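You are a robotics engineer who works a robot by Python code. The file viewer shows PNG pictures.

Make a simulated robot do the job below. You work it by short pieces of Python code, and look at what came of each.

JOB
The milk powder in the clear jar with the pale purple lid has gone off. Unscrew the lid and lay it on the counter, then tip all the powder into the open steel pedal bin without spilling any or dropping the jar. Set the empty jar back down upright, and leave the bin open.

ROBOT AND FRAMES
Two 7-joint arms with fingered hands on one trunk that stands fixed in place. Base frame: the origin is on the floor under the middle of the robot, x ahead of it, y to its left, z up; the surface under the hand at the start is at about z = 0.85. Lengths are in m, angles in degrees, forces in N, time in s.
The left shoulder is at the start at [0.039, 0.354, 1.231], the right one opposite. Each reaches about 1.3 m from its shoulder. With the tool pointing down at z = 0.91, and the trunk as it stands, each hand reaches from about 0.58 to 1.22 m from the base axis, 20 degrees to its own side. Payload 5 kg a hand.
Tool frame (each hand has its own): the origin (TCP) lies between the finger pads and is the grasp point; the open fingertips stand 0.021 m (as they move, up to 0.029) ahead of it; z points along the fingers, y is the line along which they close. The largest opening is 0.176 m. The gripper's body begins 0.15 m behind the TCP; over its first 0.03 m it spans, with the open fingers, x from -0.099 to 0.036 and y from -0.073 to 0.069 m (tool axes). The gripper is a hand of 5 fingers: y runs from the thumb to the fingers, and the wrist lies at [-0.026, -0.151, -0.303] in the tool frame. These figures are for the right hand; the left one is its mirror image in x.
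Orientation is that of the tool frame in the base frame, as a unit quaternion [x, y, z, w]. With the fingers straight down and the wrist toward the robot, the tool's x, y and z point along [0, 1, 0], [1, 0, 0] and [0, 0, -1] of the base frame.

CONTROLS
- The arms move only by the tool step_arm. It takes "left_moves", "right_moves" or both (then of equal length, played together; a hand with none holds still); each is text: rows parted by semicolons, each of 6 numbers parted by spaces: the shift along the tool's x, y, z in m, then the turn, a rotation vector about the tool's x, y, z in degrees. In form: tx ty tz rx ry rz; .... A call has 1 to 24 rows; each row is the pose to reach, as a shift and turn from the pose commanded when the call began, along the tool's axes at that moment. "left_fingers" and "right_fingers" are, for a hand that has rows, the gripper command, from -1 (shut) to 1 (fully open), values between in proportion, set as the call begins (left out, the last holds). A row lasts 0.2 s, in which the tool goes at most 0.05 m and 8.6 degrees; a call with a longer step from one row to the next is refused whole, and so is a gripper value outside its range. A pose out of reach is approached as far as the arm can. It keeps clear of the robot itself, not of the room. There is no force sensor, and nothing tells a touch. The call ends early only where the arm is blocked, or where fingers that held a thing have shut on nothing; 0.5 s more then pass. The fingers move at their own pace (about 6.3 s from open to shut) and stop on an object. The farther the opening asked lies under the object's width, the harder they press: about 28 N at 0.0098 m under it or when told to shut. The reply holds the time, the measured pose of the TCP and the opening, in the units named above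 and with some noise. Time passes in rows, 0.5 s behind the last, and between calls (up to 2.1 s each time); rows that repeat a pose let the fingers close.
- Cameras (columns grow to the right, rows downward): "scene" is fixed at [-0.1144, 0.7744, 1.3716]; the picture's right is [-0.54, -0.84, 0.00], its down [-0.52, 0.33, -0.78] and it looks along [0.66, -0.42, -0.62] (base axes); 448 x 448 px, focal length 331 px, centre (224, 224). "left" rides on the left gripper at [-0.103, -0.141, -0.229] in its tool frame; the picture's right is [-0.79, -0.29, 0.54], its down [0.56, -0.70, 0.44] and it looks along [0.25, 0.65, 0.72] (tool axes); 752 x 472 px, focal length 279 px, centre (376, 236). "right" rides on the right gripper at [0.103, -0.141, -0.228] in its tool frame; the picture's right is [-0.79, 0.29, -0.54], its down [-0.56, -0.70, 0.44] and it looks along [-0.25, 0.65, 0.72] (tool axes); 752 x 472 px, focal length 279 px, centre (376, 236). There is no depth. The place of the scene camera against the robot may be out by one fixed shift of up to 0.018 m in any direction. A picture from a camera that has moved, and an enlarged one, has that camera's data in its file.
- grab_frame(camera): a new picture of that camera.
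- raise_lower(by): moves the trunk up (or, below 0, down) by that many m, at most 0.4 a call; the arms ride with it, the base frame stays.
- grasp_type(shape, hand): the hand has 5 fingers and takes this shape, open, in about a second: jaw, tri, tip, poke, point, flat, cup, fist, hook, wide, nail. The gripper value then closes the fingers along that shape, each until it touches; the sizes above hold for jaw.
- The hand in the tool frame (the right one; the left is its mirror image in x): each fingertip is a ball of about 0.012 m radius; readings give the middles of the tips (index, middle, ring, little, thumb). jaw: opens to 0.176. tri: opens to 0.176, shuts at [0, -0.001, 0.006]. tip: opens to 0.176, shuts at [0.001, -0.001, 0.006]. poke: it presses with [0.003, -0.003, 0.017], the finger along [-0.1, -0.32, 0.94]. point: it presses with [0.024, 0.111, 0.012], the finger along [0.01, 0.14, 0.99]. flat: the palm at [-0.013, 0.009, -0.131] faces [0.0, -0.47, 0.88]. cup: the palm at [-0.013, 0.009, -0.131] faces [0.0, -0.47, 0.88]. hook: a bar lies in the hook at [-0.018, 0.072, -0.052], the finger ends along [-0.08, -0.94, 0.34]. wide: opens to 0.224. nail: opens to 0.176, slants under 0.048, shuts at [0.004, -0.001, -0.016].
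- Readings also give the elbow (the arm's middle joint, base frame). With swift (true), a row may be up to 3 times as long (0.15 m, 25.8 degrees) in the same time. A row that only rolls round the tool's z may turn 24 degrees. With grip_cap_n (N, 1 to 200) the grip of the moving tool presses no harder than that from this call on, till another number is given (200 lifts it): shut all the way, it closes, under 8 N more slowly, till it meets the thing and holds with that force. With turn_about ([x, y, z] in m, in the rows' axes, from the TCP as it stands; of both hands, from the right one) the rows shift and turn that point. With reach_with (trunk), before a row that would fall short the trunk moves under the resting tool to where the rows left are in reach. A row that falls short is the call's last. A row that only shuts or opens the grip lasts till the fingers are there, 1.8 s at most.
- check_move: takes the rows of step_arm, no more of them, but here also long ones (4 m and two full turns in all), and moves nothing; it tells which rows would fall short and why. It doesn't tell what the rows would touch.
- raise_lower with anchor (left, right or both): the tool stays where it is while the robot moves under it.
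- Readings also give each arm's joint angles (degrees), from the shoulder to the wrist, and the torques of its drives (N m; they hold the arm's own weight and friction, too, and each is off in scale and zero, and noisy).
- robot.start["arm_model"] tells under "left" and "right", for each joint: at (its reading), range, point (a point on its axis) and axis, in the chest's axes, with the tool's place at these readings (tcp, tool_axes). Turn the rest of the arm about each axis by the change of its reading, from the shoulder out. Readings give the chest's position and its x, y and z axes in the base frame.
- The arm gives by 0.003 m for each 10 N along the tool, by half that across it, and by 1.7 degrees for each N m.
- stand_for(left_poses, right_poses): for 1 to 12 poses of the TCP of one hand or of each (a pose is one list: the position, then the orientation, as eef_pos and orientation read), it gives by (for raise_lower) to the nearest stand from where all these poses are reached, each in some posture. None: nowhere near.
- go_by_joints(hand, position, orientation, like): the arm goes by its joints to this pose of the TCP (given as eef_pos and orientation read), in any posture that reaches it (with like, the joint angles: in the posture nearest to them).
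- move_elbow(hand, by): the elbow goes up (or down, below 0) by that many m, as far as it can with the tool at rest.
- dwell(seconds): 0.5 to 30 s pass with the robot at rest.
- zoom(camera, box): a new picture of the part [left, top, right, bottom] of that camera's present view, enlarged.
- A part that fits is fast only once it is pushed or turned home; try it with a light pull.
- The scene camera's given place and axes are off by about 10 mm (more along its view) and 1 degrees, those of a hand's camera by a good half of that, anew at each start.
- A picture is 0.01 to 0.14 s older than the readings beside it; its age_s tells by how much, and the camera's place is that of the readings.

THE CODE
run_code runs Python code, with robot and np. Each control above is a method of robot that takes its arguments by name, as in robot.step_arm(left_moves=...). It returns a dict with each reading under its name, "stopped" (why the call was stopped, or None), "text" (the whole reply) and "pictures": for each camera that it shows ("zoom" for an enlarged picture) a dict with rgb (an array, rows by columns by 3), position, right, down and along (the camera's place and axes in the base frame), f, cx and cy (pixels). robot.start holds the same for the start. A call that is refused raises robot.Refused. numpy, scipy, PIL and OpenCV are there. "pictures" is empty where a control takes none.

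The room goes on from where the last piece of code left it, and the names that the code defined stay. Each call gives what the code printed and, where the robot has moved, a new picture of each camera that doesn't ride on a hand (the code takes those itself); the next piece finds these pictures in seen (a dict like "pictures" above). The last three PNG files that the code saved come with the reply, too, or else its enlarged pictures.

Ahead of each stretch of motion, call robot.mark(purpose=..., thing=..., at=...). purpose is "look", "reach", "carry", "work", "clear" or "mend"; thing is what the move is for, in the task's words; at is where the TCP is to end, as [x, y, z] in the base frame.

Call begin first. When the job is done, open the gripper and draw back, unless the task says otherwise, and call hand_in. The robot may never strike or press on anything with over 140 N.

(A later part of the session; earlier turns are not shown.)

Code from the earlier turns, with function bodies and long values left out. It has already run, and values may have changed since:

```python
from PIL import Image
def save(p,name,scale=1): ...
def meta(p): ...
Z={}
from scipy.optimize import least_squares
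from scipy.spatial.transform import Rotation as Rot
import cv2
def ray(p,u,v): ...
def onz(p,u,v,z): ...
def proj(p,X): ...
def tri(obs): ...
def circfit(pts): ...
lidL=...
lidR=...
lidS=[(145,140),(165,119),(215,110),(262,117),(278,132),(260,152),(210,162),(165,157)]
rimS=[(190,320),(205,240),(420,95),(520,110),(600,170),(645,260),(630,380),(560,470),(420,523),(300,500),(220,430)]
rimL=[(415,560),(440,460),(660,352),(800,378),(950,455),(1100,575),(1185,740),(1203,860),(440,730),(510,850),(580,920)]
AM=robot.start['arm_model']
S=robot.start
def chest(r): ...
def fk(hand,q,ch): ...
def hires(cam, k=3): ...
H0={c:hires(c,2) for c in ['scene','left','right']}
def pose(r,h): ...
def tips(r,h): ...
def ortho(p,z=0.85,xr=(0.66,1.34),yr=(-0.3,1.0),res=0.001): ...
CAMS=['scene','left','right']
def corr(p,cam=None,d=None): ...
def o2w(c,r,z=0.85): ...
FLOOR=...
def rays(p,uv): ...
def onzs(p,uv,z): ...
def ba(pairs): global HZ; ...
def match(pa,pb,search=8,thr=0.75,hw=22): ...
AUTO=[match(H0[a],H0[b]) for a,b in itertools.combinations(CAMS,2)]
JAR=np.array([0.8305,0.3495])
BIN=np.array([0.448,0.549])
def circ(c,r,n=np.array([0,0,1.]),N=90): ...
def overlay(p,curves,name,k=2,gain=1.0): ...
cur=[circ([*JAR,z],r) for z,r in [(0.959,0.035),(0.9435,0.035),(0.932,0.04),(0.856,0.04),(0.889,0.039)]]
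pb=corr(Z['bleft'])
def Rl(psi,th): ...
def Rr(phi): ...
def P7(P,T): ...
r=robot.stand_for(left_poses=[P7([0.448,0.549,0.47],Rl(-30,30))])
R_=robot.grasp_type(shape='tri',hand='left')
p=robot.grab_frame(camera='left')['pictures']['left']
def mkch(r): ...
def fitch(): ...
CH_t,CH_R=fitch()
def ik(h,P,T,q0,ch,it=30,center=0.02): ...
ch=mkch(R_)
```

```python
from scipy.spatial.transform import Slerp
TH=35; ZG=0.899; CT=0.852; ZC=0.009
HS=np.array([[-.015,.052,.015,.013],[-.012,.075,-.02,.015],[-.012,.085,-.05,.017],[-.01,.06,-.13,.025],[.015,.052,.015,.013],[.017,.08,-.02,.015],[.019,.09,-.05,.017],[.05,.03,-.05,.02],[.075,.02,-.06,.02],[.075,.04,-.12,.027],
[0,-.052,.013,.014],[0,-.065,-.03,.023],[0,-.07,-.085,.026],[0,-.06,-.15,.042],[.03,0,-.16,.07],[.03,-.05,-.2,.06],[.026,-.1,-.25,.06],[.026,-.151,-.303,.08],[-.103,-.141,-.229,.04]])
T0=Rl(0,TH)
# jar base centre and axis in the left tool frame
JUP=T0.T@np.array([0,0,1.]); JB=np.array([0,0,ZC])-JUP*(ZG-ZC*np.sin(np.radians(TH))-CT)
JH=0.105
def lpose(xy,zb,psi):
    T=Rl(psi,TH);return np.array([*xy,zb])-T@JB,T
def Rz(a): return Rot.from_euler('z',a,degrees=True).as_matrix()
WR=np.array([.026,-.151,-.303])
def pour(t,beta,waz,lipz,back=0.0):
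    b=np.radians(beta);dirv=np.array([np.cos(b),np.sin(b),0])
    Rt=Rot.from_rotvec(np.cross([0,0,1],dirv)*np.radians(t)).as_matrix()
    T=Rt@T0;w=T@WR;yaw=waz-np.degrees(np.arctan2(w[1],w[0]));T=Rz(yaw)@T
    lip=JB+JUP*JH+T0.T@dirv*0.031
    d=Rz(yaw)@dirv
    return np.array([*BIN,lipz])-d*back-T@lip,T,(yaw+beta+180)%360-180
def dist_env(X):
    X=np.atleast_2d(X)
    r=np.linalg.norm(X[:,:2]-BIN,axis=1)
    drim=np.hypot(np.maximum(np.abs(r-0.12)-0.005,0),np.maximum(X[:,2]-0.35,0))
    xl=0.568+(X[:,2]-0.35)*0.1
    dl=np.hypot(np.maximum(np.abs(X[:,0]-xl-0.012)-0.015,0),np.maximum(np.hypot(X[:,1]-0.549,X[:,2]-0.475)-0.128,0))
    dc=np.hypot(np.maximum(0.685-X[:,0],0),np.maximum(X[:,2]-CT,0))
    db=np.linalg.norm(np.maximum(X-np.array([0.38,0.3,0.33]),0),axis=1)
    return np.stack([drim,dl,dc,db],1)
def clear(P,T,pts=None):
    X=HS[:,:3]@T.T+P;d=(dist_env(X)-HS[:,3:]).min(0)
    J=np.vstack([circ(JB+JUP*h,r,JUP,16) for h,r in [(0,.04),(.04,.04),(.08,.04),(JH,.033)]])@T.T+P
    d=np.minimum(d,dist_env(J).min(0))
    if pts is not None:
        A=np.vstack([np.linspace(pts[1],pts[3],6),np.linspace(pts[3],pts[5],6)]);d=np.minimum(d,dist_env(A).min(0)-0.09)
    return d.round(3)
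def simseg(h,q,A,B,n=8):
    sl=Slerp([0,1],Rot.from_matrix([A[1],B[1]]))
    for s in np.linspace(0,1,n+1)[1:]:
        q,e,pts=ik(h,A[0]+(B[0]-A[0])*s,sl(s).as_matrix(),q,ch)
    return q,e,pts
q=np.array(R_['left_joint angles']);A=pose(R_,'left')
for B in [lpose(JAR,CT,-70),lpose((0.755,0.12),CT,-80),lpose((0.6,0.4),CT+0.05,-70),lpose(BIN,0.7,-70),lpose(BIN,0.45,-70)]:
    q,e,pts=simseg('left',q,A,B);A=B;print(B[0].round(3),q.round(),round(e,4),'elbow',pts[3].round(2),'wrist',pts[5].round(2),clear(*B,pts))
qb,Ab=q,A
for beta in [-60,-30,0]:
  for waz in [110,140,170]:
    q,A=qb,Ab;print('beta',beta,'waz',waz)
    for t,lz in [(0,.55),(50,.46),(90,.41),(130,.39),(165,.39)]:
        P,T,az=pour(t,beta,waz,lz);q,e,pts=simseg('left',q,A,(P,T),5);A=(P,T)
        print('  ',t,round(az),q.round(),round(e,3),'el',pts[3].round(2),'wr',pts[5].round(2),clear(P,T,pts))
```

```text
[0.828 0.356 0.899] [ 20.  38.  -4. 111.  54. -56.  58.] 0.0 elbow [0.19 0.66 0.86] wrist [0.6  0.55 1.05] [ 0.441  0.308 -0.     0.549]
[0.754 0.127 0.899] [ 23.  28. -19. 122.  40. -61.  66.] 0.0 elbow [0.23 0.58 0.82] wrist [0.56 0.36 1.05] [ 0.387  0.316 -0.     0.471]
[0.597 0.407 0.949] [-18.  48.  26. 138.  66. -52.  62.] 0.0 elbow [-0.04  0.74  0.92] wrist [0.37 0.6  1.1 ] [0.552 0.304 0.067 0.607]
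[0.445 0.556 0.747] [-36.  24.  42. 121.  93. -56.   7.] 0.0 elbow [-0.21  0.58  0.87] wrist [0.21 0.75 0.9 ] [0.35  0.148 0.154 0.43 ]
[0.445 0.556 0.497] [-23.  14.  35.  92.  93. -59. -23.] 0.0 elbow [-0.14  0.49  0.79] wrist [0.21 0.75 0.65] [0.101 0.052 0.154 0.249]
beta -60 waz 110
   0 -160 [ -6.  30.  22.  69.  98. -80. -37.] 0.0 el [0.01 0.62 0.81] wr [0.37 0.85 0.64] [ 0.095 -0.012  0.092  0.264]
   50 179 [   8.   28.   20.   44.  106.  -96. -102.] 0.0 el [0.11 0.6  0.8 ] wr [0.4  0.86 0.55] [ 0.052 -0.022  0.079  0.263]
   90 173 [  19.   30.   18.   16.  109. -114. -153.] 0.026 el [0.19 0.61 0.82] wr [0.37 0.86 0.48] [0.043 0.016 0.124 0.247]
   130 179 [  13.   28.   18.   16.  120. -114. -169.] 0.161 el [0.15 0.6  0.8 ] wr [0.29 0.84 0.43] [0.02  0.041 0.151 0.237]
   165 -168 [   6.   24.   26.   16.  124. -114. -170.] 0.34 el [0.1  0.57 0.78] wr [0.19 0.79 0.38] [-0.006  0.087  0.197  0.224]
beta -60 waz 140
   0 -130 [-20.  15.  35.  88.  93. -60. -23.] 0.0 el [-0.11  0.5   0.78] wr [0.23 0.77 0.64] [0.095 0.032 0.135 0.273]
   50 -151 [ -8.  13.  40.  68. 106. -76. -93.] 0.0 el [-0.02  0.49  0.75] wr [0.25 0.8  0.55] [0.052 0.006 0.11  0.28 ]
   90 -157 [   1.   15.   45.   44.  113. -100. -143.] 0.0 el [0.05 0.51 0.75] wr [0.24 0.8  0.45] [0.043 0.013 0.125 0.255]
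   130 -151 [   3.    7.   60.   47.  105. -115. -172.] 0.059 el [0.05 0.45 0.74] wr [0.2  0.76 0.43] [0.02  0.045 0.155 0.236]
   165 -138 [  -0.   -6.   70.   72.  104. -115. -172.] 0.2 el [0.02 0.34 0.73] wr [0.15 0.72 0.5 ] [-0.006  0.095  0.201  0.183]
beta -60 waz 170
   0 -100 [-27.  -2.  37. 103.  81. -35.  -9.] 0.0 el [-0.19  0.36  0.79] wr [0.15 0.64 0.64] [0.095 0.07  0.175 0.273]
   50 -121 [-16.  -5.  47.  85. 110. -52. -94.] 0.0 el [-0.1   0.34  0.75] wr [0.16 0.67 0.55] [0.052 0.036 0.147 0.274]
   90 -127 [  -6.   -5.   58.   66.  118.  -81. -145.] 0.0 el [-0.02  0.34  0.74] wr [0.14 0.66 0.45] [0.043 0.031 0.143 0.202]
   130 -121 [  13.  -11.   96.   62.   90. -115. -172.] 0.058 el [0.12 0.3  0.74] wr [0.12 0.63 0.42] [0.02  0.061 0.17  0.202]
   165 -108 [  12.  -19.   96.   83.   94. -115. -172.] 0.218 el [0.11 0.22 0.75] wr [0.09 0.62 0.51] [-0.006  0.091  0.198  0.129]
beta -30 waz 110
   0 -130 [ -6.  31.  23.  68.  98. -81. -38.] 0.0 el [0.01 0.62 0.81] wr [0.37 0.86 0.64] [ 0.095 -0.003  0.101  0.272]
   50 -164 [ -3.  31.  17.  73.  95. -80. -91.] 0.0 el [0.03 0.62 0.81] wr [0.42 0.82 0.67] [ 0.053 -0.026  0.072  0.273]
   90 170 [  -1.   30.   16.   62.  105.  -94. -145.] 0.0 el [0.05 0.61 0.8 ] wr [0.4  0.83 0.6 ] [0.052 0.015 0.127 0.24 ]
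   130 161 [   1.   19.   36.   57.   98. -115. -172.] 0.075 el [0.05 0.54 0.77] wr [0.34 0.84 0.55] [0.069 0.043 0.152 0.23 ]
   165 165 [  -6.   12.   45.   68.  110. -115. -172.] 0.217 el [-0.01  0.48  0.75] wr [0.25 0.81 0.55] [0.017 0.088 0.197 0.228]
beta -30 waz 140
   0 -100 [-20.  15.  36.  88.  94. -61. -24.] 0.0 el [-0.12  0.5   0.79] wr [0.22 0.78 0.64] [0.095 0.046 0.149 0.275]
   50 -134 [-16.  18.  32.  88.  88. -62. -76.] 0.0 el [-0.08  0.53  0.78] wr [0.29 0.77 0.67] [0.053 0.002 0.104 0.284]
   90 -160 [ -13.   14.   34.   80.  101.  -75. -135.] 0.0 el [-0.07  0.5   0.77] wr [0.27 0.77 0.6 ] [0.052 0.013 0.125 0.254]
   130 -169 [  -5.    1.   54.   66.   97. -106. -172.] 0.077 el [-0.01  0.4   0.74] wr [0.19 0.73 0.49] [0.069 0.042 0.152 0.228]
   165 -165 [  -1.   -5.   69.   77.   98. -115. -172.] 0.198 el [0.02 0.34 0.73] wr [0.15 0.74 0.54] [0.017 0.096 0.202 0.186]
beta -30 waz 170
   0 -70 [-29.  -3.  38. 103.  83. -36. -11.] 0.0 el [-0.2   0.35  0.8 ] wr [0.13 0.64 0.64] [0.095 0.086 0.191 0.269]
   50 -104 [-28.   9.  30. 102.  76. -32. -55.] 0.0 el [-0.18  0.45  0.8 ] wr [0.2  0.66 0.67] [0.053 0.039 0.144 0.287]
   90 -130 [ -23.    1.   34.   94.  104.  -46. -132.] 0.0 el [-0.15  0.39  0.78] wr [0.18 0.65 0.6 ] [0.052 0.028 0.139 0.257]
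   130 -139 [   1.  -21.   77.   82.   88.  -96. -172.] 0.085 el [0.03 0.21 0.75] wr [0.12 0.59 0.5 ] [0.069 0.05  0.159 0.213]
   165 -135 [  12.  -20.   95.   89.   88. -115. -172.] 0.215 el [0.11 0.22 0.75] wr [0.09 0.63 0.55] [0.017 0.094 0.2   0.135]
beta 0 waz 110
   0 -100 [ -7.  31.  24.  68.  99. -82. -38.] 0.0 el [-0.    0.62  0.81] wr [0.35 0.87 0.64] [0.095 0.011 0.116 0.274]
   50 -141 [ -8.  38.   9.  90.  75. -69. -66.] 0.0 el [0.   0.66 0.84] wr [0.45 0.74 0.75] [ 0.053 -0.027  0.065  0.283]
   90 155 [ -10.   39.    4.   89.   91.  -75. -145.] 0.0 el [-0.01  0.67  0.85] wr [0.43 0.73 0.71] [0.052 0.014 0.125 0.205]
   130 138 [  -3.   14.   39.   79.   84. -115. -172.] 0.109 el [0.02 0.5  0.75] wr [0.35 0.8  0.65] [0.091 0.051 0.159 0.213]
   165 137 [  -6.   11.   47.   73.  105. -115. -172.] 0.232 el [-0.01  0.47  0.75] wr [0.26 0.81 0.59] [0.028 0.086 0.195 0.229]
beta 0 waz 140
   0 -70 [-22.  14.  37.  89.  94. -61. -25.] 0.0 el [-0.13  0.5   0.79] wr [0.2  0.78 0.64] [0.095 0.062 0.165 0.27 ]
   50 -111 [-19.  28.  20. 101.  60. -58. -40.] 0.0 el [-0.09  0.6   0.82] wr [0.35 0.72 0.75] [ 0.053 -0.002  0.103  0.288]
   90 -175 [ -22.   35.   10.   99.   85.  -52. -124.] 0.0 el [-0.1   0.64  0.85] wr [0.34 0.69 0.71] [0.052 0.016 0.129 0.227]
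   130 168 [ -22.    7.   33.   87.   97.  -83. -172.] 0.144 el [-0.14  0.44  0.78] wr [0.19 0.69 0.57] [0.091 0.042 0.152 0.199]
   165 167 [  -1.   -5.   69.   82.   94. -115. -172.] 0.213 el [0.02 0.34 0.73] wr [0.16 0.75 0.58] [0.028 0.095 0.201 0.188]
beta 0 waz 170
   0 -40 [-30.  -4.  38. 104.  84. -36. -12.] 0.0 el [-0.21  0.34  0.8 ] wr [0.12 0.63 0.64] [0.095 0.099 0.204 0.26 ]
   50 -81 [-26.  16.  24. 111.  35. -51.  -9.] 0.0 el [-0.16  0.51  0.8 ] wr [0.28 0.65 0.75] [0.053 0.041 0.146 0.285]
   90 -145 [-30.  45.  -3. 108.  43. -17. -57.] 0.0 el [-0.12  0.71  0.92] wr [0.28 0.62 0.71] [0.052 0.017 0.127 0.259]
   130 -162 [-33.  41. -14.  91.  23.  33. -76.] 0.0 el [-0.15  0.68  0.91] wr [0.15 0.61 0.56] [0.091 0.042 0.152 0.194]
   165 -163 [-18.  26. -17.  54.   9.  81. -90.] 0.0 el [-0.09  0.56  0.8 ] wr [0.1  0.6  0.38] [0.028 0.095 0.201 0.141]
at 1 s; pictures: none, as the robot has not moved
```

```python
def rows(base,poses):
    P0_,T0_=base;out=[]
    for P,T in poses:
        out.append(' '.join('%.5f'%v for v in np.r_[T0_.T@(P-P0_),np.degrees(Rot.from_matrix(T0_.T@T).as_rotvec())]))
    return '; '.join(out)
for beta in [60,75,90]:
  for waz in [130,150,170,185]:
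    q,A=qb,Ab;print('beta',beta,'waz',waz);ps=[]
    for t,lz in [(0,.55),(25,.5),(50,.46),(70,.43),(90,.41),(110,.4),(130,.39),(150,.39),(165,.39)]:
        P,T,az=pour(t,beta,waz,lz);q,e,pts=simseg('left',q,A,(P,T),3);A=(P,T);ps.append(A)
        if t in(50,90,130,165):print('  ',t,round(az),q.round(),round(e,3),'el',pts[3].round(2),'wr',pts[5].round(2),clear(P,T,pts))
    print('   ',robot.check_move(left_moves=rows(pose(R_,'left'),[lpose(JAR,CT,-70),lpose((0.755,0.12),CT,-80),lpose((0.6,0.4),CT+0.05,-70),lpose(BIN,0.7,-70)]+ps))['text'])
```

```text
. 126.] 0.0 el [-0.08  0.3   0.75] wr [0.27 0.6  0.71] [0.027 0.06  0.171 0.168]
   130 122 [-15.  -2.  46.  84.  84. -84. 123.] 0.0 el [-0.09  0.36  0.75] wr [0.17 0.69 0.56] [0.025 0.06  0.169 0.16 ]
   165 123 [  -3.   13.   41.   36.  114. -106.  104.] 0.0 el [0.02 0.49 0.75] wr [0.15 0.73 0.38] [0.    0.094 0.199 0.182]
    every row is in reach
left fingertips at the last pose, as now bent (base frame): [[0.447, 0.466, 0.423], [0.434, 0.459, 0.449], [0.328, 0.57, 0.453], [0.316, 0.571, 0.47], [0.433, 0.658, 0.48]]
beta 60 waz 170
   50 61 [-20. -15.  34. 120.  12. -74.  81.] 0.0 el [-0.12  0.25  0.77] wr [0.25 0.52 0.75] [0.052 0.108 0.216 0.173]
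   90 125 [-13. -18.  40. 113.  29. -77. 140.] 0.0 el [-0.07  0.22  0.77] wr [0.26 0.53 0.71] [0.027 0.033 0.144 0.153]
   130 142 [-20. -12.  44.  92.  87. -64. 127.] 0.0 el [-0.13  0.28  0.77] wr [0.14 0.59 0.56] [0.025 0.049 0.158 0.153]
   165 143 [-10.  -1.  46.  52. 122. -92. 104.] 0.0 el [-0.05  0.37  0.74] wr [0.1  0.61 0.38] [0.    0.094 0.2   0.152]
    every row is in reach
left fingertips at the last pose, as now bent (base frame): [[0.475, 0.471, 0.423], [0.466, 0.46, 0.45], [0.328, 0.528, 0.454], [0.316, 0.525, 0.47], [0.396, 0.647, 0.479]]
beta 60 waz 185
   50 76 [-20. -19.  30. 121.   2. -71.  99.] 0.0 el [-0.12  0.21  0.78] wr [0.27 0.47 0.75] [0.052 0.099 0.207 0.176]
   90 140 [-14. -22.  37. 114.  22. -67. 155.] 0.0 el [-0.07  0.19  0.78] wr [0.27 0.49 0.71] [0.027 0.02  0.131 0.147]
   130 157 [-24. -15.  35.  96.  93. -43. 127.] 0.0 el [-0.16  0.24  0.79] wr [0.14 0.51 0.56] [0.025 0.044 0.153 0.137]
   165 158 [-12.  -9.  45.  59. 131. -81.  97.] 0.0 el [-0.06  0.3   0.75] wr [0.1  0.52 0.38] [0.    0.087 0.198 0.114]
    every row is in reach
left fingertips at the last pose, as now bent (base frame): [[0.494, 0.481, 0.423], [0.488, 0.467, 0.45], [0.337, 0.498, 0.454], [0.326, 0.491, 0.47], [0.373, 0.63, 0.479]]
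beta 75 waz 130
   50 35 [-27.  16.  27. 105.  55. -68.  55.] 0.0 el [-0.17  0.51  0.81] wr [0.25 0.68 0.71] [0.044 0.12  0.228 0.182]
   90 75 [-21.  11.  30.  96.  65. -80.  98.] 0.0 el [-0.13  0.47  0.78] wr [0.26 0.7  0.66] [0.013 0.094 0.205 0.169]
   130 90 [-13.  17.  30.  66.  98. -91. 101.] 0.0 el [-0.06  0.52  0.77] wr [0.23 0.78 0.52] [-0.     0.085  0.198  0.178]
   165 89 [  15.   28.   19.    2.  109. -115.   87.] 0.04 el [0.16 0.6  0.81] wr [0.21 0.81 0.4 ] [-0.009  0.084  0.197  0.2  ]
    left hand would fall short: row 13 (row 13: the arm is stretched; short by 0.011 m and 11.0 degrees; the last pose is in reach with the trunk moved by -0.15 m; with reach_with the robot looks for a place from which the rows are in reach)
left fingertips at the last pose, as now bent (base frame): [[0.426, 0.472, 0.421], [0.41, 0.469, 0.446], [0.346, 0.608, 0.447], [0.333, 0.613, 0.463], [0.472, 0.657, 0.482]]
beta 75 waz 150
   50 55 [-26.  -0.  32. 112.  40. -67.  67.] 0.0 el [-0.17  0.37  0.79] wr [0.22 0.61 0.71] [0.044 0.111 0.219 0.172]
   90 95 [-21.  -3.  37. 103.  55. -73. 108.] 0.0 el [-0.14  0.35  0.77] wr [0.22 0.62 0.66] [0.013 0.076 0.188 0.171]
   130 110 [-17.   2.  40.  78.  95. -80. 107.] 0.0 el [-0.11  0.4   0.76] wr [0.16 0.69 0.52] [-0.     0.071  0.178  0.158]
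   165 109 [  -0.   15.   37.   28.  117. -108.   97.] 0.0 el [0.04 0.51 0.75] wr [0.15 0.73 0.36] [-0.009  0.092  0.198  0.181]
    every row is in reach
left fingertips at the last pose, as now bent (base frame): [[0.454, 0.469, 0.421], [0.44, 0.461, 0.446], [0.332, 0.57, 0.447], [0.318, 0.57, 0.463], [0.433, 0.659, 0.482]]
beta 75 waz 170
   50 75 [-23. -15.  35. 116.  25. -62.  80.] 0.0 el [-0.15  0.24  0.79] wr [0.21 0.53 0.71] [0.044 0.1   0.208 0.176]
   90 115 [-22. -13.  35. 108.  45. -60. 122.] 0.0 el [-0.14  0.26  0.78] wr [0.21 0.54 0.66] [0.013 0.045 0.157 0.15 ]
   130 130 [-22.  -7.  37.  86. 101. -59. 107.] 0.0 el [-0.15  0.32  0.77] wr [0.13 0.58 0.52] [-0.     0.055  0.164  0.151]
   165 129 [ -9.   1.  43.  48. 126. -93.  97.] 0.0 el [-0.04  0.39  0.74] wr [0.11 0.61 0.36] [-0.009  0.09   0.199  0.151]
    every row is in reach
left fingertips at the last pose, as now bent (base frame): [[0.48, 0.476, 0.421], [0.47, 0.463, 0.446], [0.331, 0.529, 0.447], [0.318, 0.525, 0.463], [0.396, 0.647, 0.482]]
beta 75 waz 185
   50 90 [-24. -20.  30. 118.  11. -56.  99.] 0.0 el [-0.15  0.2   0.8 ] wr [0.23 0.46 0.71] [0.044 0.085 0.198 0.171]
   90 130 [-23. -17.  31. 110.  34. -48. 138.] 0.0 el [-0.14  0.22  0.79] wr [0.22 0.48 0.66] [0.013 0.027 0.139 0.13 ]
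   130 145 [-26. -11.  30.  90. 111. -40. 102.] 0.0 el [-0.17  0.28  0.79] wr [0.13 0.5  0.52] [-0.     0.048  0.157  0.121]
   165 144 [-11.  -7.  44.  55. 134. -82.  91.] 0.0 el [-0.05  0.32  0.74] wr [0.1  0.52 0.36] [-0.009  0.084  0.195  0.113]
    every row is in reach
left fingertips at the last pose, as now bent (base frame): [[0.498, 0.487, 0.421], [0.491, 0.472, 0.446], [0.34, 0.5, 0.447], [0.328, 0.492, 0.463], [0.372, 0.631, 0.482]]
beta 90 waz 130
   50 44 [-27.  17.  27.  97.  71. -64.  44.] 0.0 el [-0.16  0.51  0.81] wr [0.23 0.71 0.66] [0.044 0.116 0.224 0.175]
   90 70 [-21.  16.  27.  85.  83. -74.  75.] 0.0 el [-0.13  0.51  0.79] wr [0.23 0.73 0.59] [0.006 0.095 0.206 0.169]
   130 79 [-10.  20.  25.  54. 107. -93.  84.] 0.0 el [-0.03  0.54  0.77] wr [0.22 0.79 0.47] [-0.018  0.086  0.197  0.175]
   165 75 [   7.   25.   20.   17.  117. -114.   93.] 0.041 el [0.11 0.58 0.79] wr [0.22 0.8  0.4 ] [-0.018  0.079  0.192  0.198]
    left hand would fall short: row 13 (row 13: the arm is stretched; short by 0.018 m and 17.0 degrees; the last pose is in reach with the trunk moved by -0.15 m; with reach_with the robot looks for a place from which the rows are in reach)
left fingertips at the last pose, as now bent (base frame): [[0.433, 0.47, 0.421], [0.416, 0.468, 0.445], [0.35, 0.606, 0.44], [0.336, 0.611, 0.455], [0.473, 0.657, 0.483]]
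beta 90 waz 150
   50 64 [-28.   2.  32. 105.  57. -57.  57.] 0.0 el [-0.19  0.39  0.8 ] wr [0.18 0.63 0.66] [0.044 0.107 0.215 0.174]
   90 90 [-24.   1.  34.  94.  75. -63.  85.] 0.0 el [-0.16  0.39  0.78] wr [0.18 0.64 0.59] [0.006 0.086 0.197 0.167]
   130 99 [-16.   6.  36.  68. 106. -80.  89.] 0.0 el [-0.09  0.43  0.76] wr [0.15 0.69 0.47] [-0.018  0.081  0.188  0.158]
   165 95 [   8.   20.   33.    9.  116. -113.   84.] 0.001 el [0.11 0.55 0.77] wr [0.16 0.72 0.35] [-0.018  0.087  0.198  0.18 ]
    every row is in reach
left fingertips at the last pose, as now bent (base frame): [[0.461, 0.47, 0.421], [0.445, 0.461, 0.445], [0.336, 0.569, 0.44], [0.321, 0.569, 0.455], [0.434, 0.659, 0.483]]
beta 90 waz 170
   50 84 [-26. -13.  34. 110.  42. -49.  70.] 0.0 el [-0.17  0.26  0.8 ] wr [0.17 0.53 0.66] [0.044 0.093 0.201 0.174]
   90 110 [-27.  -8.  31. 100.  69. -45.  97.] 0.0 el [-0.18  0.31  0.79] wr [0.16 0.54 0.59] [0.006 0.053 0.163 0.139]
   130 119 [-21.  -4.  35.  77. 114. -61.  86.] 0.0 el [-0.14  0.34  0.77] wr [0.12 0.58 0.47] [-0.018  0.063  0.17   0.135]
   165 115 [ -6.   3.  42.  41. 128. -96.  91.] 0.0 el [-0.01  0.41  0.74] wr [0.12 0.62 0.35] [-0.018  0.086  0.197  0.15 ]
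    every row is in reach
left fingertips at the last pose, as now bent (base frame): [[0.487, 0.479, 0.421], [0.475, 0.466, 0.445], [0.335, 0.53, 0.44], [0.321, 0.525, 0.455], [0.397, 0.648, 0.482]]
beta 90 waz 185
   50 99 [-26. -20.  31. 112.  26. -40.  88.] 0.0 el [-0.16  0.2   0.81] wr [0.19 0.46 0.66] [0.044 0.068 0.181 0.162]
   90 125 [-29. -10.  23. 102.  57. -27. 115.] 0.0 el [-0.19  0.28  0.8 ] wr [0.17 0.47 0.59] [0.006 0.033 0.144 0.114]
   130 134 [-23. -10.  31.  81. 124. -47.  78.] 0.0 el [-0.15  0.29  0.78] wr [0.12 0.5  0.47] [-0.018  0.053  0.162  0.108]
   165 130 [ -8.  -5.  44.  49. 135. -86.  86.] 0.0 el [-0.03  0.33  0.74] wr [0.11 0.53 0.35] [-0.018  0.08   0.192  0.113]
    every row is in reach
left fingertips at the last pose, as now bent (base frame): [[0.503, 0.492, 0.421], [0.495, 0.475, 0.445], [0.344, 0.501, 0.44], [0.332, 0.493, 0.455], [0.372, 0.631, 0.482]]
at 1 s; pictures: scene
```

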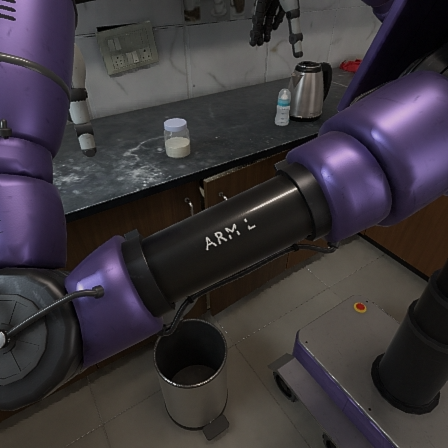

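```python
from scipy.interpolate import PchipInterpolator,CubicSpline
from scipy.spatial.transform import RotationSpline
CMD={h:pose(R_,h) for h in ['left','right']}
def path(wps,vmax=0.035,wmax=6.5,n=None,ease=True):
    Ps=np.array([w[0] for w in wps]);Rs=Rot.from_matrix([w[1] for w in wps])
    seg=np.maximum(np.linalg.norm(np.diff(Ps,axis=0),axis=1)/vmax,np.degrees((Rs[:-1].inv()*Rs[1:]).magnitude())/wmax)+1e-6
    u=np.r_[0,np.cumsum(seg)];fp=PchipInterpolator(u,Ps);fr=RotationSpline(u,Rs) if len(wps)>2 else Slerp(u,Rs)
    uu=np.linspace(0,u[-1],400);pp=fp(uu);rr=fr(uu)
    L=np.r_[0,np.cumsum(np.maximum(np.linalg.norm(np.diff(pp,axis=0),axis=1)/vmax,np.degrees((rr[:-1].inv()*rr[1:]).magnitude())/wmax)+1e-9)]
    n=n or int(np.ceil(L[-1]+(2 if ease else 0)))
    w=np.array([min(1,(i+1)/3,(n-i)/3) for i in range(n)]) if ease else np.ones(n)
    s=np.clip(np.interp(np.cumsum(w)/w.sum()*L[-1],L,uu),0,u[-1])
    return [(fp(x),fr(x).as_matrix()) for x in s]
def grip(w): return float(np.clip(2*w/0.176-1,-1,1))
def report(r,hands):
    print('t',r['time'],'stopped',r['stopped'],'chest',r['chest position'])
    for h in hands:
        P,T=pose(r,h)
        print(h,P,'err mm',((P-CMD[h][0])*1000).round(1),'deg',np.degrees(Rot.from_matrix(T@CMD[h][1].T).as_rotvec()).round(1),'w',r[h+'_width'])
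        print('  q',r[h+'_joint angles'],'el',r[h+'_elbow'],'tq',r[h+'_joint torques']);print('  tips',r[h+'_fingertips'])
    extra=[l for l in r['text'].split('\n') if not l.startswith(('time','left_','right_','trunk travel','chest'))]
    if extra: print(extra)
def go(left=None,right=None,quiet=False,**kw):
    global R_
    mv={h:m for h,m in [('left',left),('right',right)] if m is not None};n=max(len(m) for m in mv.values())
    mv={h:list(m)+[m[-1]]*(n-len(m)) for h,m in mv.items()}
    for i in range(0,n,24):
        R_=robot.step_arm(**{h+'_moves':rows(CMD[h],m[i:i+24]) for h,m in mv.items()},**kw)
        for h,m in mv.items(): CMD[h]=m[i:i+24][-1]
        if R_['stopped'] or 'short' in R_['text']:
            report(R_,mv)
            for h in mv: CMD[h]=pose(R_,h)
            raise RuntimeError('stopped')
    if not quiet: report(R_,mv)
    return R_
def pic(c):
    p=robot.grab_frame(camera=c)['pictures'][c];p['cam']=c;return p
def zoomat(c,X,half=45):
    p=pic(c);u,v=proj(corr(p),X)[0];H,W=p['rgb'].shape[:2];hx=half*W/H
    u=np.clip(u,hx,W-hx);v=np.clip(v,half,H-half)
    z=robot.zoom(camera=c,box=[int(u-hx),int(v-half),int(u+hx),int(v+half)])['pictures']['zoom'];z['cam']=c;return z
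G=lpose(JAR,CT,-70)
PRE=(G[0]-G[1][:,2]*0.085+np.array([0,0,-0.015]),G[1])
pl=path([CMD['left'],PRE]);print(len(pl),robot.check_move(left_moves=rows(CMD['left'],pl+[G]))['text'])
robot.mark(purpose='reach',thing='the clear jar',at=G[0].round(3).tolist())
go(left=pl,left_fingers=grip(0.12))
H1=hires('left',2)
overlay(H1,cur,'l.png',1);overlay(zoomat('scene',[*JAR,0.92],60),cur,'s.png',2,1.5)
```

```text
12 every row is in reach
left fingertips at the last pose, as now bent (base frame): [[0.922, 0.376, 0.911], [0.918, 0.392, 0.886], [0.779, 0.448, 0.92], [0.769, 0.46, 0.905], [0.731, 0.318, 0.899]]
t 4.5 stopped None chest [0.0369, -0.0008, 1.2318]
left [0.8014 0.422  0.9357] err mm [-2.8  0.1  2.9] deg [-0.2 -0.3 -0.5] w 0.1196
  q [17.9, 32.9, 10.2, 112.5, 59.1, -67.3, 47.6] el [0.1739, 0.6316, 0.8344] tq [32.81, 41.0, 12.61, 29.03, 0.01, 5.07, -0.58]
  tips [[-0.0147, 0.0718, 0.0063], [0.0166, 0.0724, 0.0072], [0.0437, -0.0115, -0.0967], [0.064, -0.0135, -0.1081], [0.0, -0.0741, 0.0056]]
["left joints allow a turn about the tool's z of: [190.0, -140.0]"]
at 4 s; pictures: scene, l.png, s.png
```

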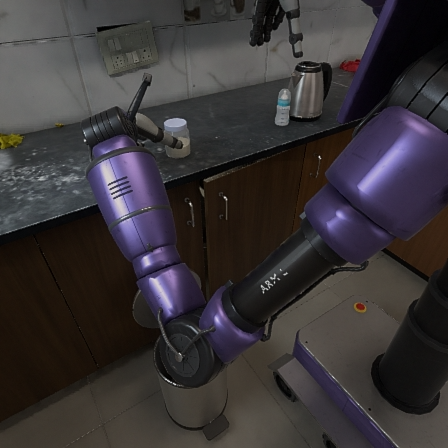

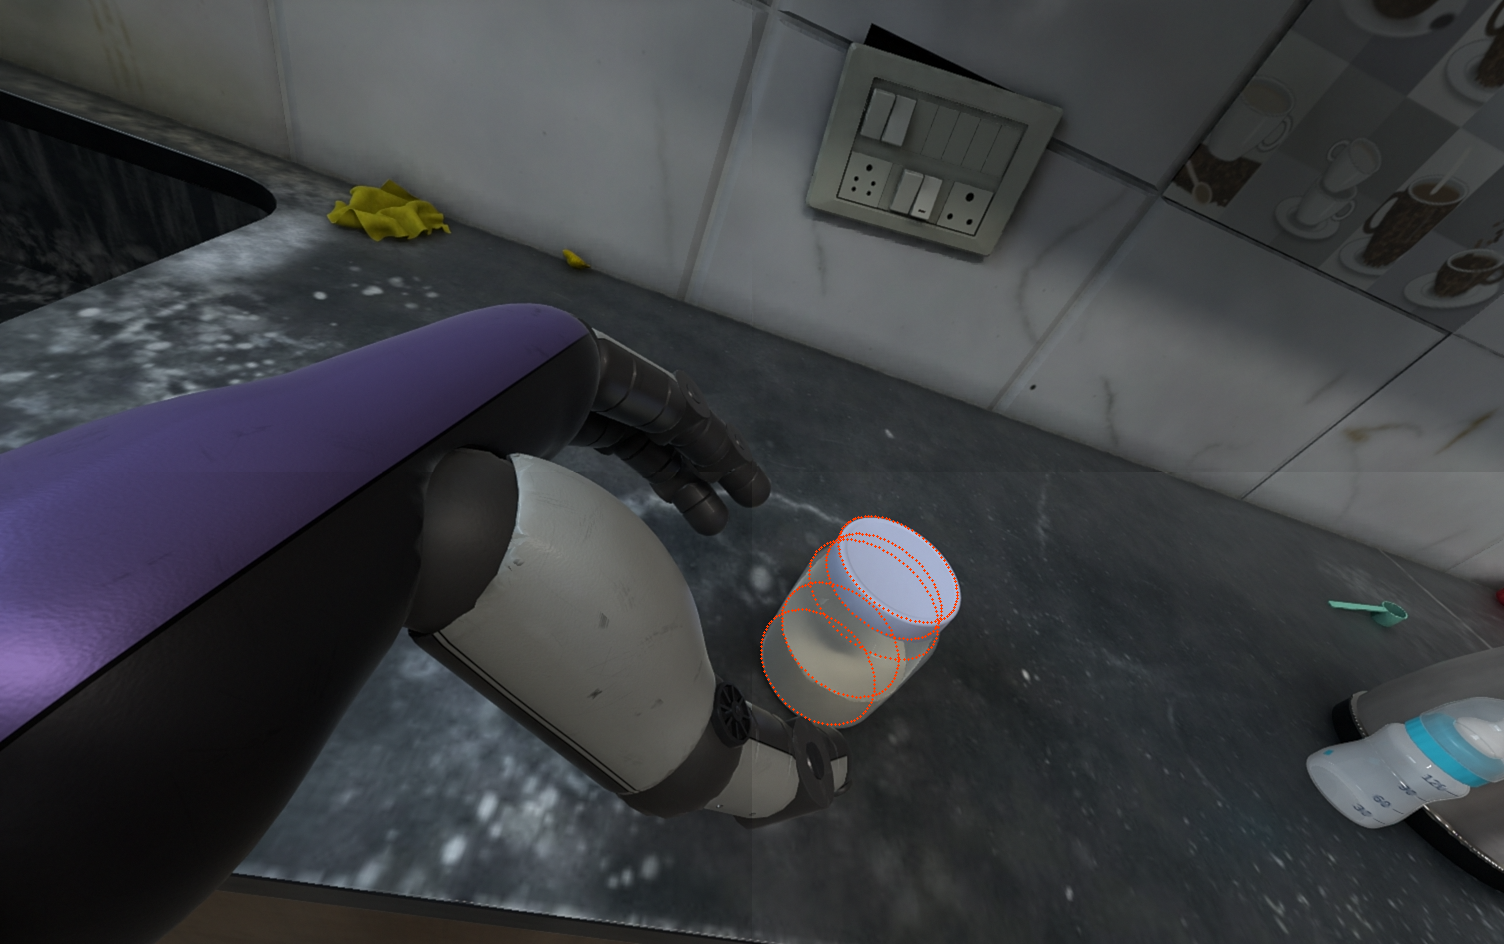

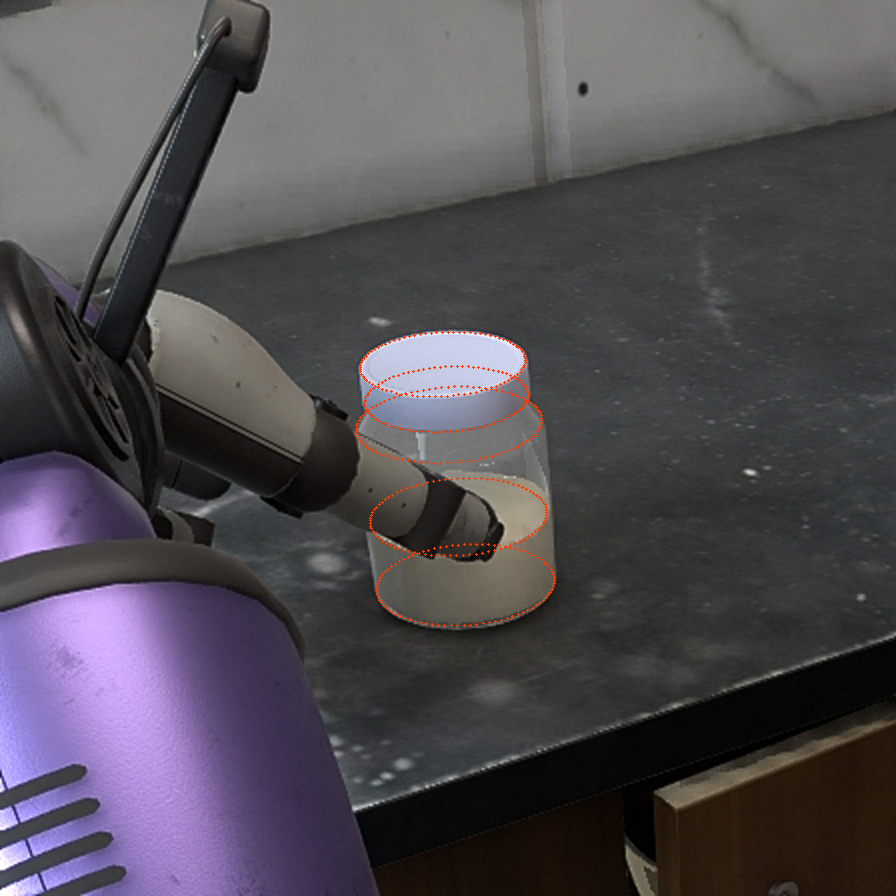

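```python
b0=(np.array([0.6218,0.6752,1.0853]),Rot.from_quat([0.705,0.709,0.0,-0.004]).as_matrix())
s0=pose(S,'left')
tr=(s0[0]+s0[1]@b0[1].T@(PRE[0]-b0[0]),s0[1]@b0[1].T@PRE[1])
Pm,Tm=pose(R_,'left');print((Pm-tr[0])*1000,np.degrees(Rot.from_matrix(Tm@tr[1].T).as_rotvec()))
AUTO2=[m for m in [match(H1,H0[b]) for b in CAMS] if m]
ba(AUTO+AUTO2+FLOOR)
for z in [0.957,0.959,0.961]:
    print(z,[circfit(onzs(corr(Z[c]),l,z))[0] for c,l in [('left',lidL),('right',lidR),('scene',lidS)]])
print([circfit(onzs(corr(Z[c]),np.array(l)/2,0.348))[0] for c,l in [('bscene',rimS),('bleft',rimL)]])
def sph(p,X,r): 
    return [circ(x,rr,x-np.array(p['position']),40) for x,rr in zip(X,r)]
z=zoomat('scene',Pm+np.array([0,0.05,0.08]),80);overlay(z,sph(z,HS[:,:3]@Tm.T+Pm,HS[:,3]),'s.png',2,1.5)
z=pic('right');overlay(z,sph(z,HS[:,:3]@Tm.T+Pm,HS[:,3]),'r.png',2,1.5)
```

```text
[-1.99001492  1.70192359  0.09517332] [ 0.0759517  -0.09058033 -0.31289668]
left scene 293 276 mean shift [1.1 2.  0. ]
left left 248 223 mean shift [1.5 1.5 0. ]
left right 326 320 mean shift [1.1 1.9 0. ]
scene [-1.3 -2.2  1. ] [-0.79  0.2   0.56]
left [-2.6 -1.9  4.8] [ 0.73 -0.23 -0.2 ]
right [-0.9  4.4  0.7] [-0.8   0.2  -0.25]
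h 0.8524082258629296 rms 0.08930145479386627
0.957 [array([0.832 , 0.3488, 0.0354]), array([0.8304, 0.3525, 0.0353]), array([0.8347, 0.348 , 0.0356])]
0.959 [array([0.83  , 0.35  , 0.0352]), array([0.8294, 0.3514, 0.0351]), array([0.8302, 0.3501, 0.0354])]
0.961 [array([0.8281, 0.3513, 0.035 ]), array([0.8284, 0.3503, 0.035 ]), array([0.8256, 0.3521, 0.0353])]
[array([0.448 , 0.5508, 0.1194]), array([0.4476, 0.5511, 0.1206])]
at 4 s; pictures: s.png, r.png
```

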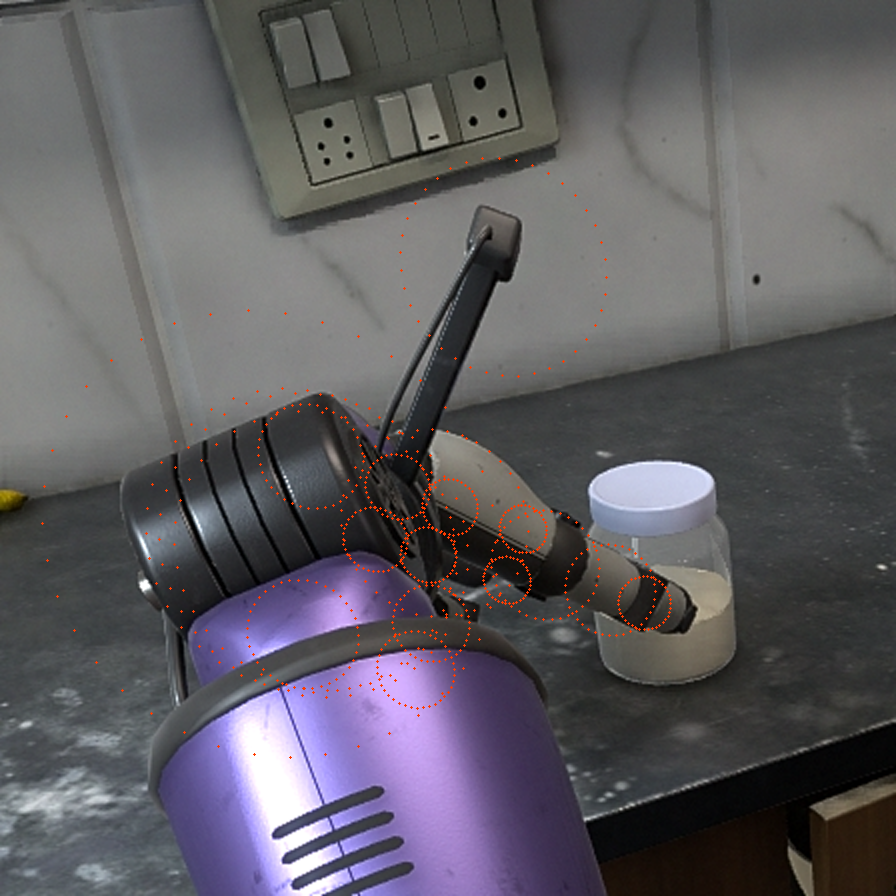

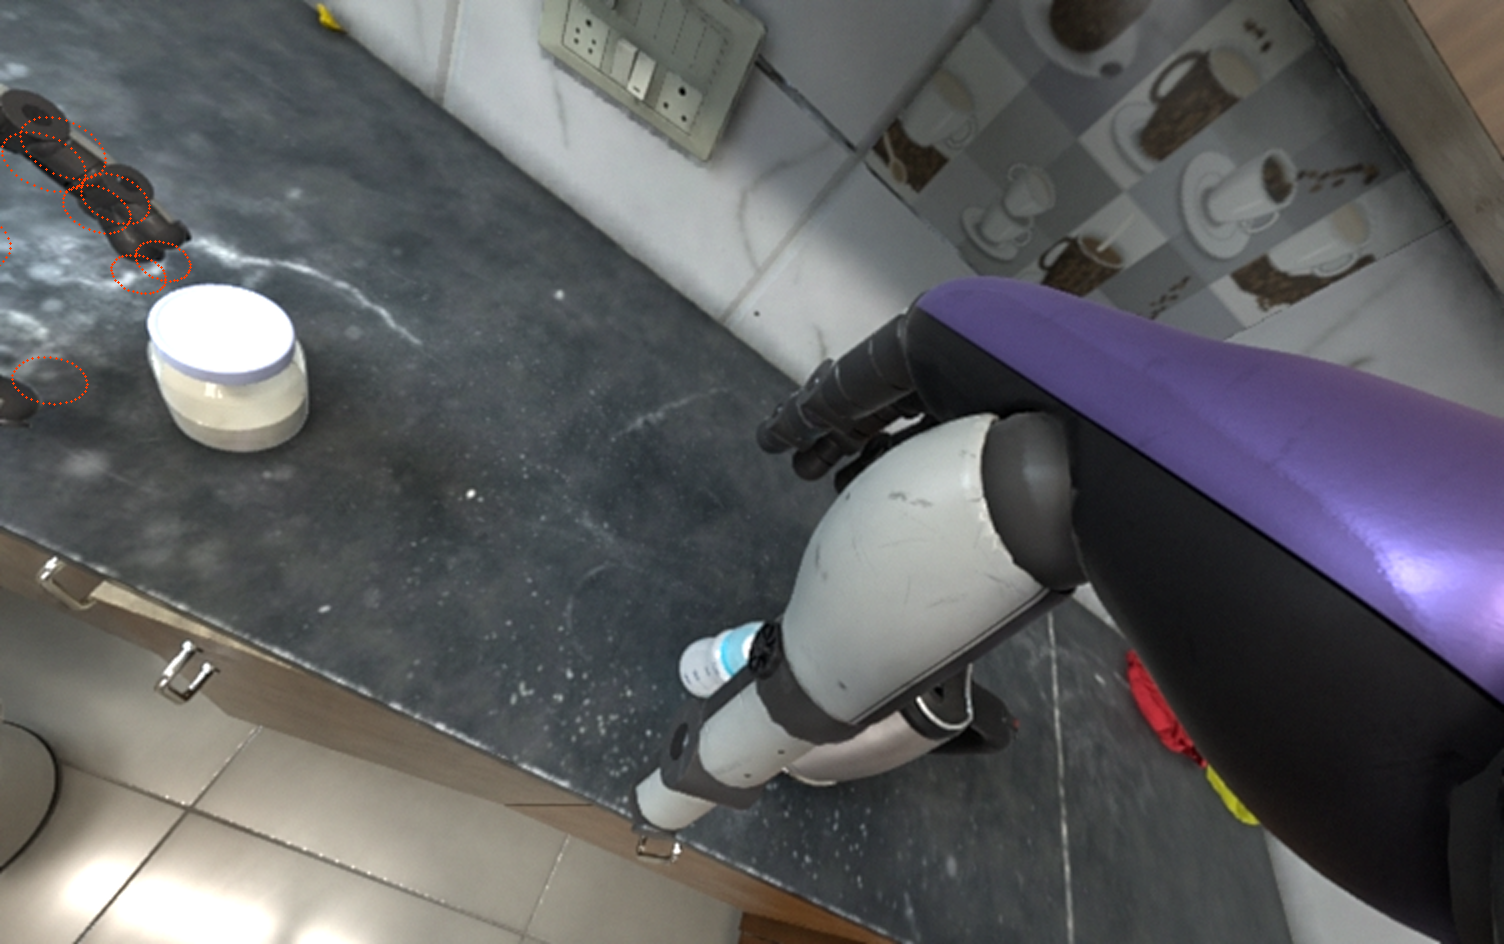

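```python
JAR=np.array([0.830,0.3505]);BIN=np.array([0.448,0.551]);CT=0.8524
ZC=0.002;ZG=0.897
JB=np.array([0,0,ZC])-JUP*(ZG-ZC*np.sin(np.radians(TH))-CT)
CMD['left']=pose(R_,'left')
G=lpose(JAR,CT,-70)
go(left=path([CMD['left'],G],vmax=0.02),left_fingers=grip(0.105))
def jarcur(b,u=np.array([0,0,1.]),lid=True):
    return [circ(np.array(b)+u*h,r,u) for h,r in ([(0.1066,0.035),(0.091,0.035)] if lid else [(JH,0.032)])+[(0.079,0.04),(0.003,0.04)]]
cur=jarcur([*JAR,CT])
for c,hf in [('scene',45),('left',90),('right',75)]:
    z=zoomat(c,[*JAR,0.9],hf);overlay(z,cur+sph(z,tips(R_,'left'),[0.012]*5),c+'.png',2 if c=='scene' else 1.5,1.5)
```

```text
t 6.2 stopped None chest [0.0372, -0.0009, 1.2316]
left [0.8295 0.3518 0.8961] err mm [ 0.1 -0.2 -0.9] deg [-0.1  0.2  0.1] w 0.105
  q [19.7, 27.1, 3.5, 111.3, 50.1, -64.9, 49.9] el [0.1911, 0.5828, 0.8123] tq [35.53, 30.56, 12.65, 32.26, -0.02, 5.09, -0.36]
  tips [[-0.0149, 0.0646, 0.0073], [0.0149, 0.0644, 0.007], [0.0425, -0.0131, -0.0965], [0.064, -0.0135, -0.1081], [-0.0003, -0.0655, 0.005]]
["left joints allow a turn about the tool's z of: [200.0, -130.0]"]
at 6 s; pictures: scene, scene.png, left.png, right.png
```

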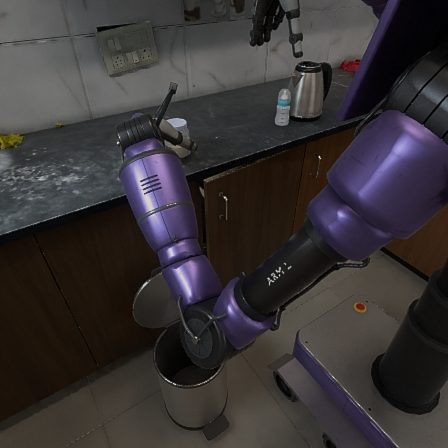

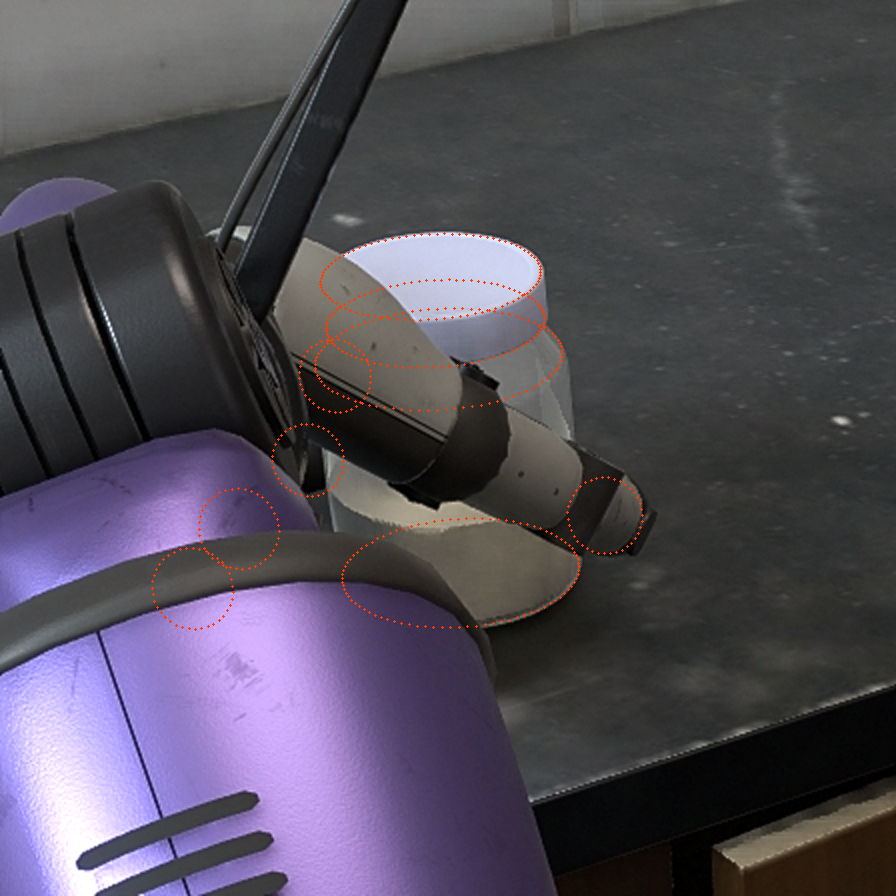

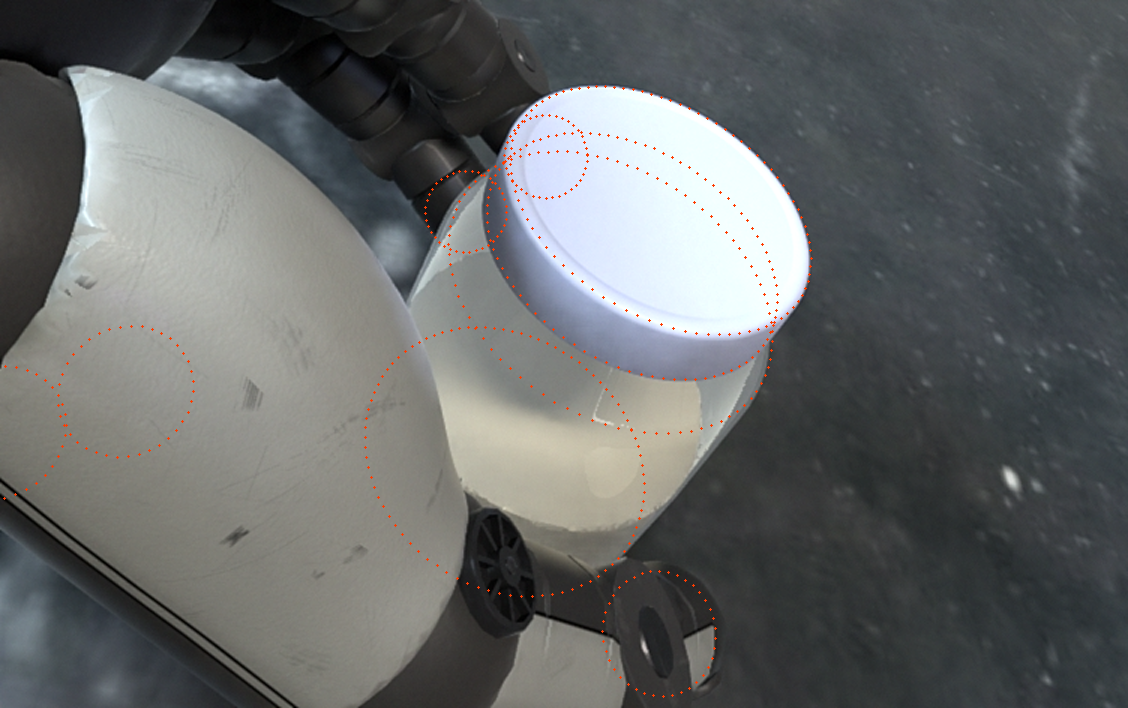

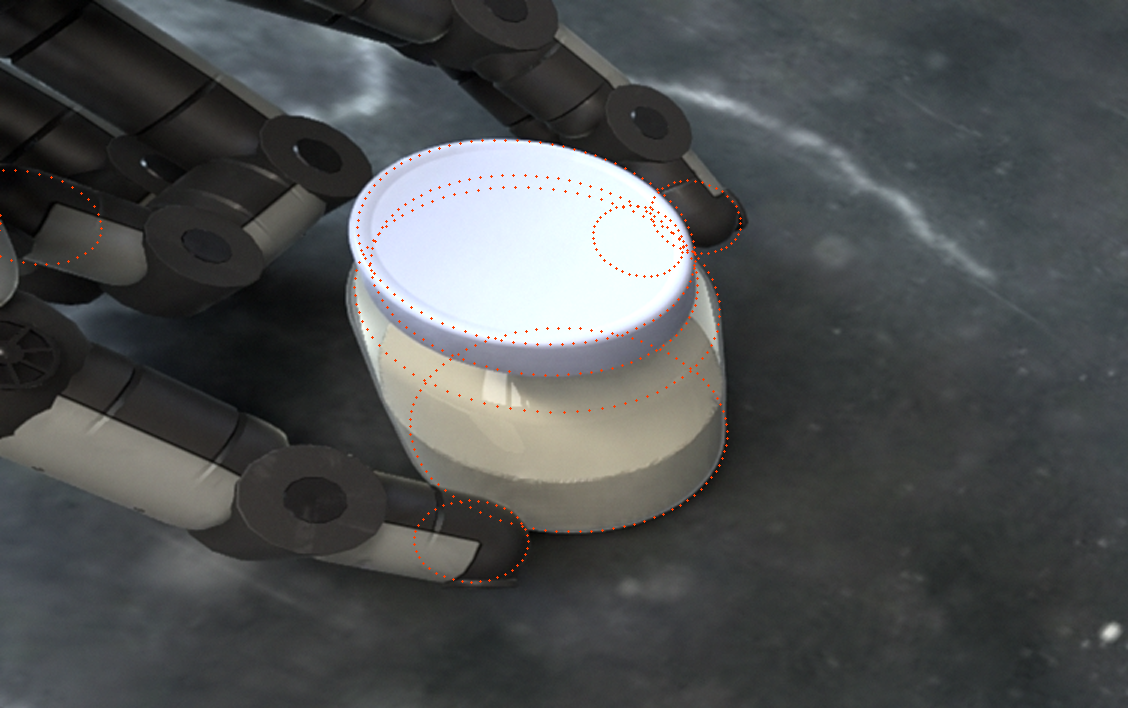

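```python
hd=np.array([np.cos(np.radians(-70)),np.sin(np.radians(-70)),0])
G2=(G[0]+0.003*hd,G[1])
go(left=[G2]*7,left_fingers=-1)
def look(b,u=np.array([0,0,1.]),lid=True,cams=(('scene',45),('left',90),('right',75)),hands=('left',),gain=1.4):
    global ZZ
    ZZ={}
    for c,hf in cams:
        z=zoomat(c,np.array(b)+u*0.06,hf);ZZ[c]=z
        overlay(z,jarcur(b,u,lid)+sum([sph(z,tips(R_,h)[[0,1,4]],[0.012]*3) for h in hands],[]),c+'.png',2 if c=='scene' else 1.5,gain)
look([*JAR,CT])
```

```text
t 8.0 stopped None chest [0.0371, -0.0008, 1.2316]
left [0.8299 0.3487 0.8972] err mm [-0.6 -0.5  0.2] deg [-0.2  0.1  0.3] w 0.0725
  q [19.9, 26.9, 3.3, 111.4, 49.7, -64.9, 50.2] el [0.1947, 0.5836, 0.8141] tq [35.94, 28.87, 12.34, 33.45, -0.01, 5.38, -0.65]
  tips [[-0.0151, 0.0466, 0.0071], [0.0149, 0.0487, 0.0069], [0.0435, -0.0113, -0.1017], [0.063, -0.0135, -0.1128], [-0.0002, -0.0526, 0.0052]]
["left joints allow a turn about the tool's z of: [200.0, -130.0]"]
at 8 s; pictures: scene, scene.png, left.png, right.png
```

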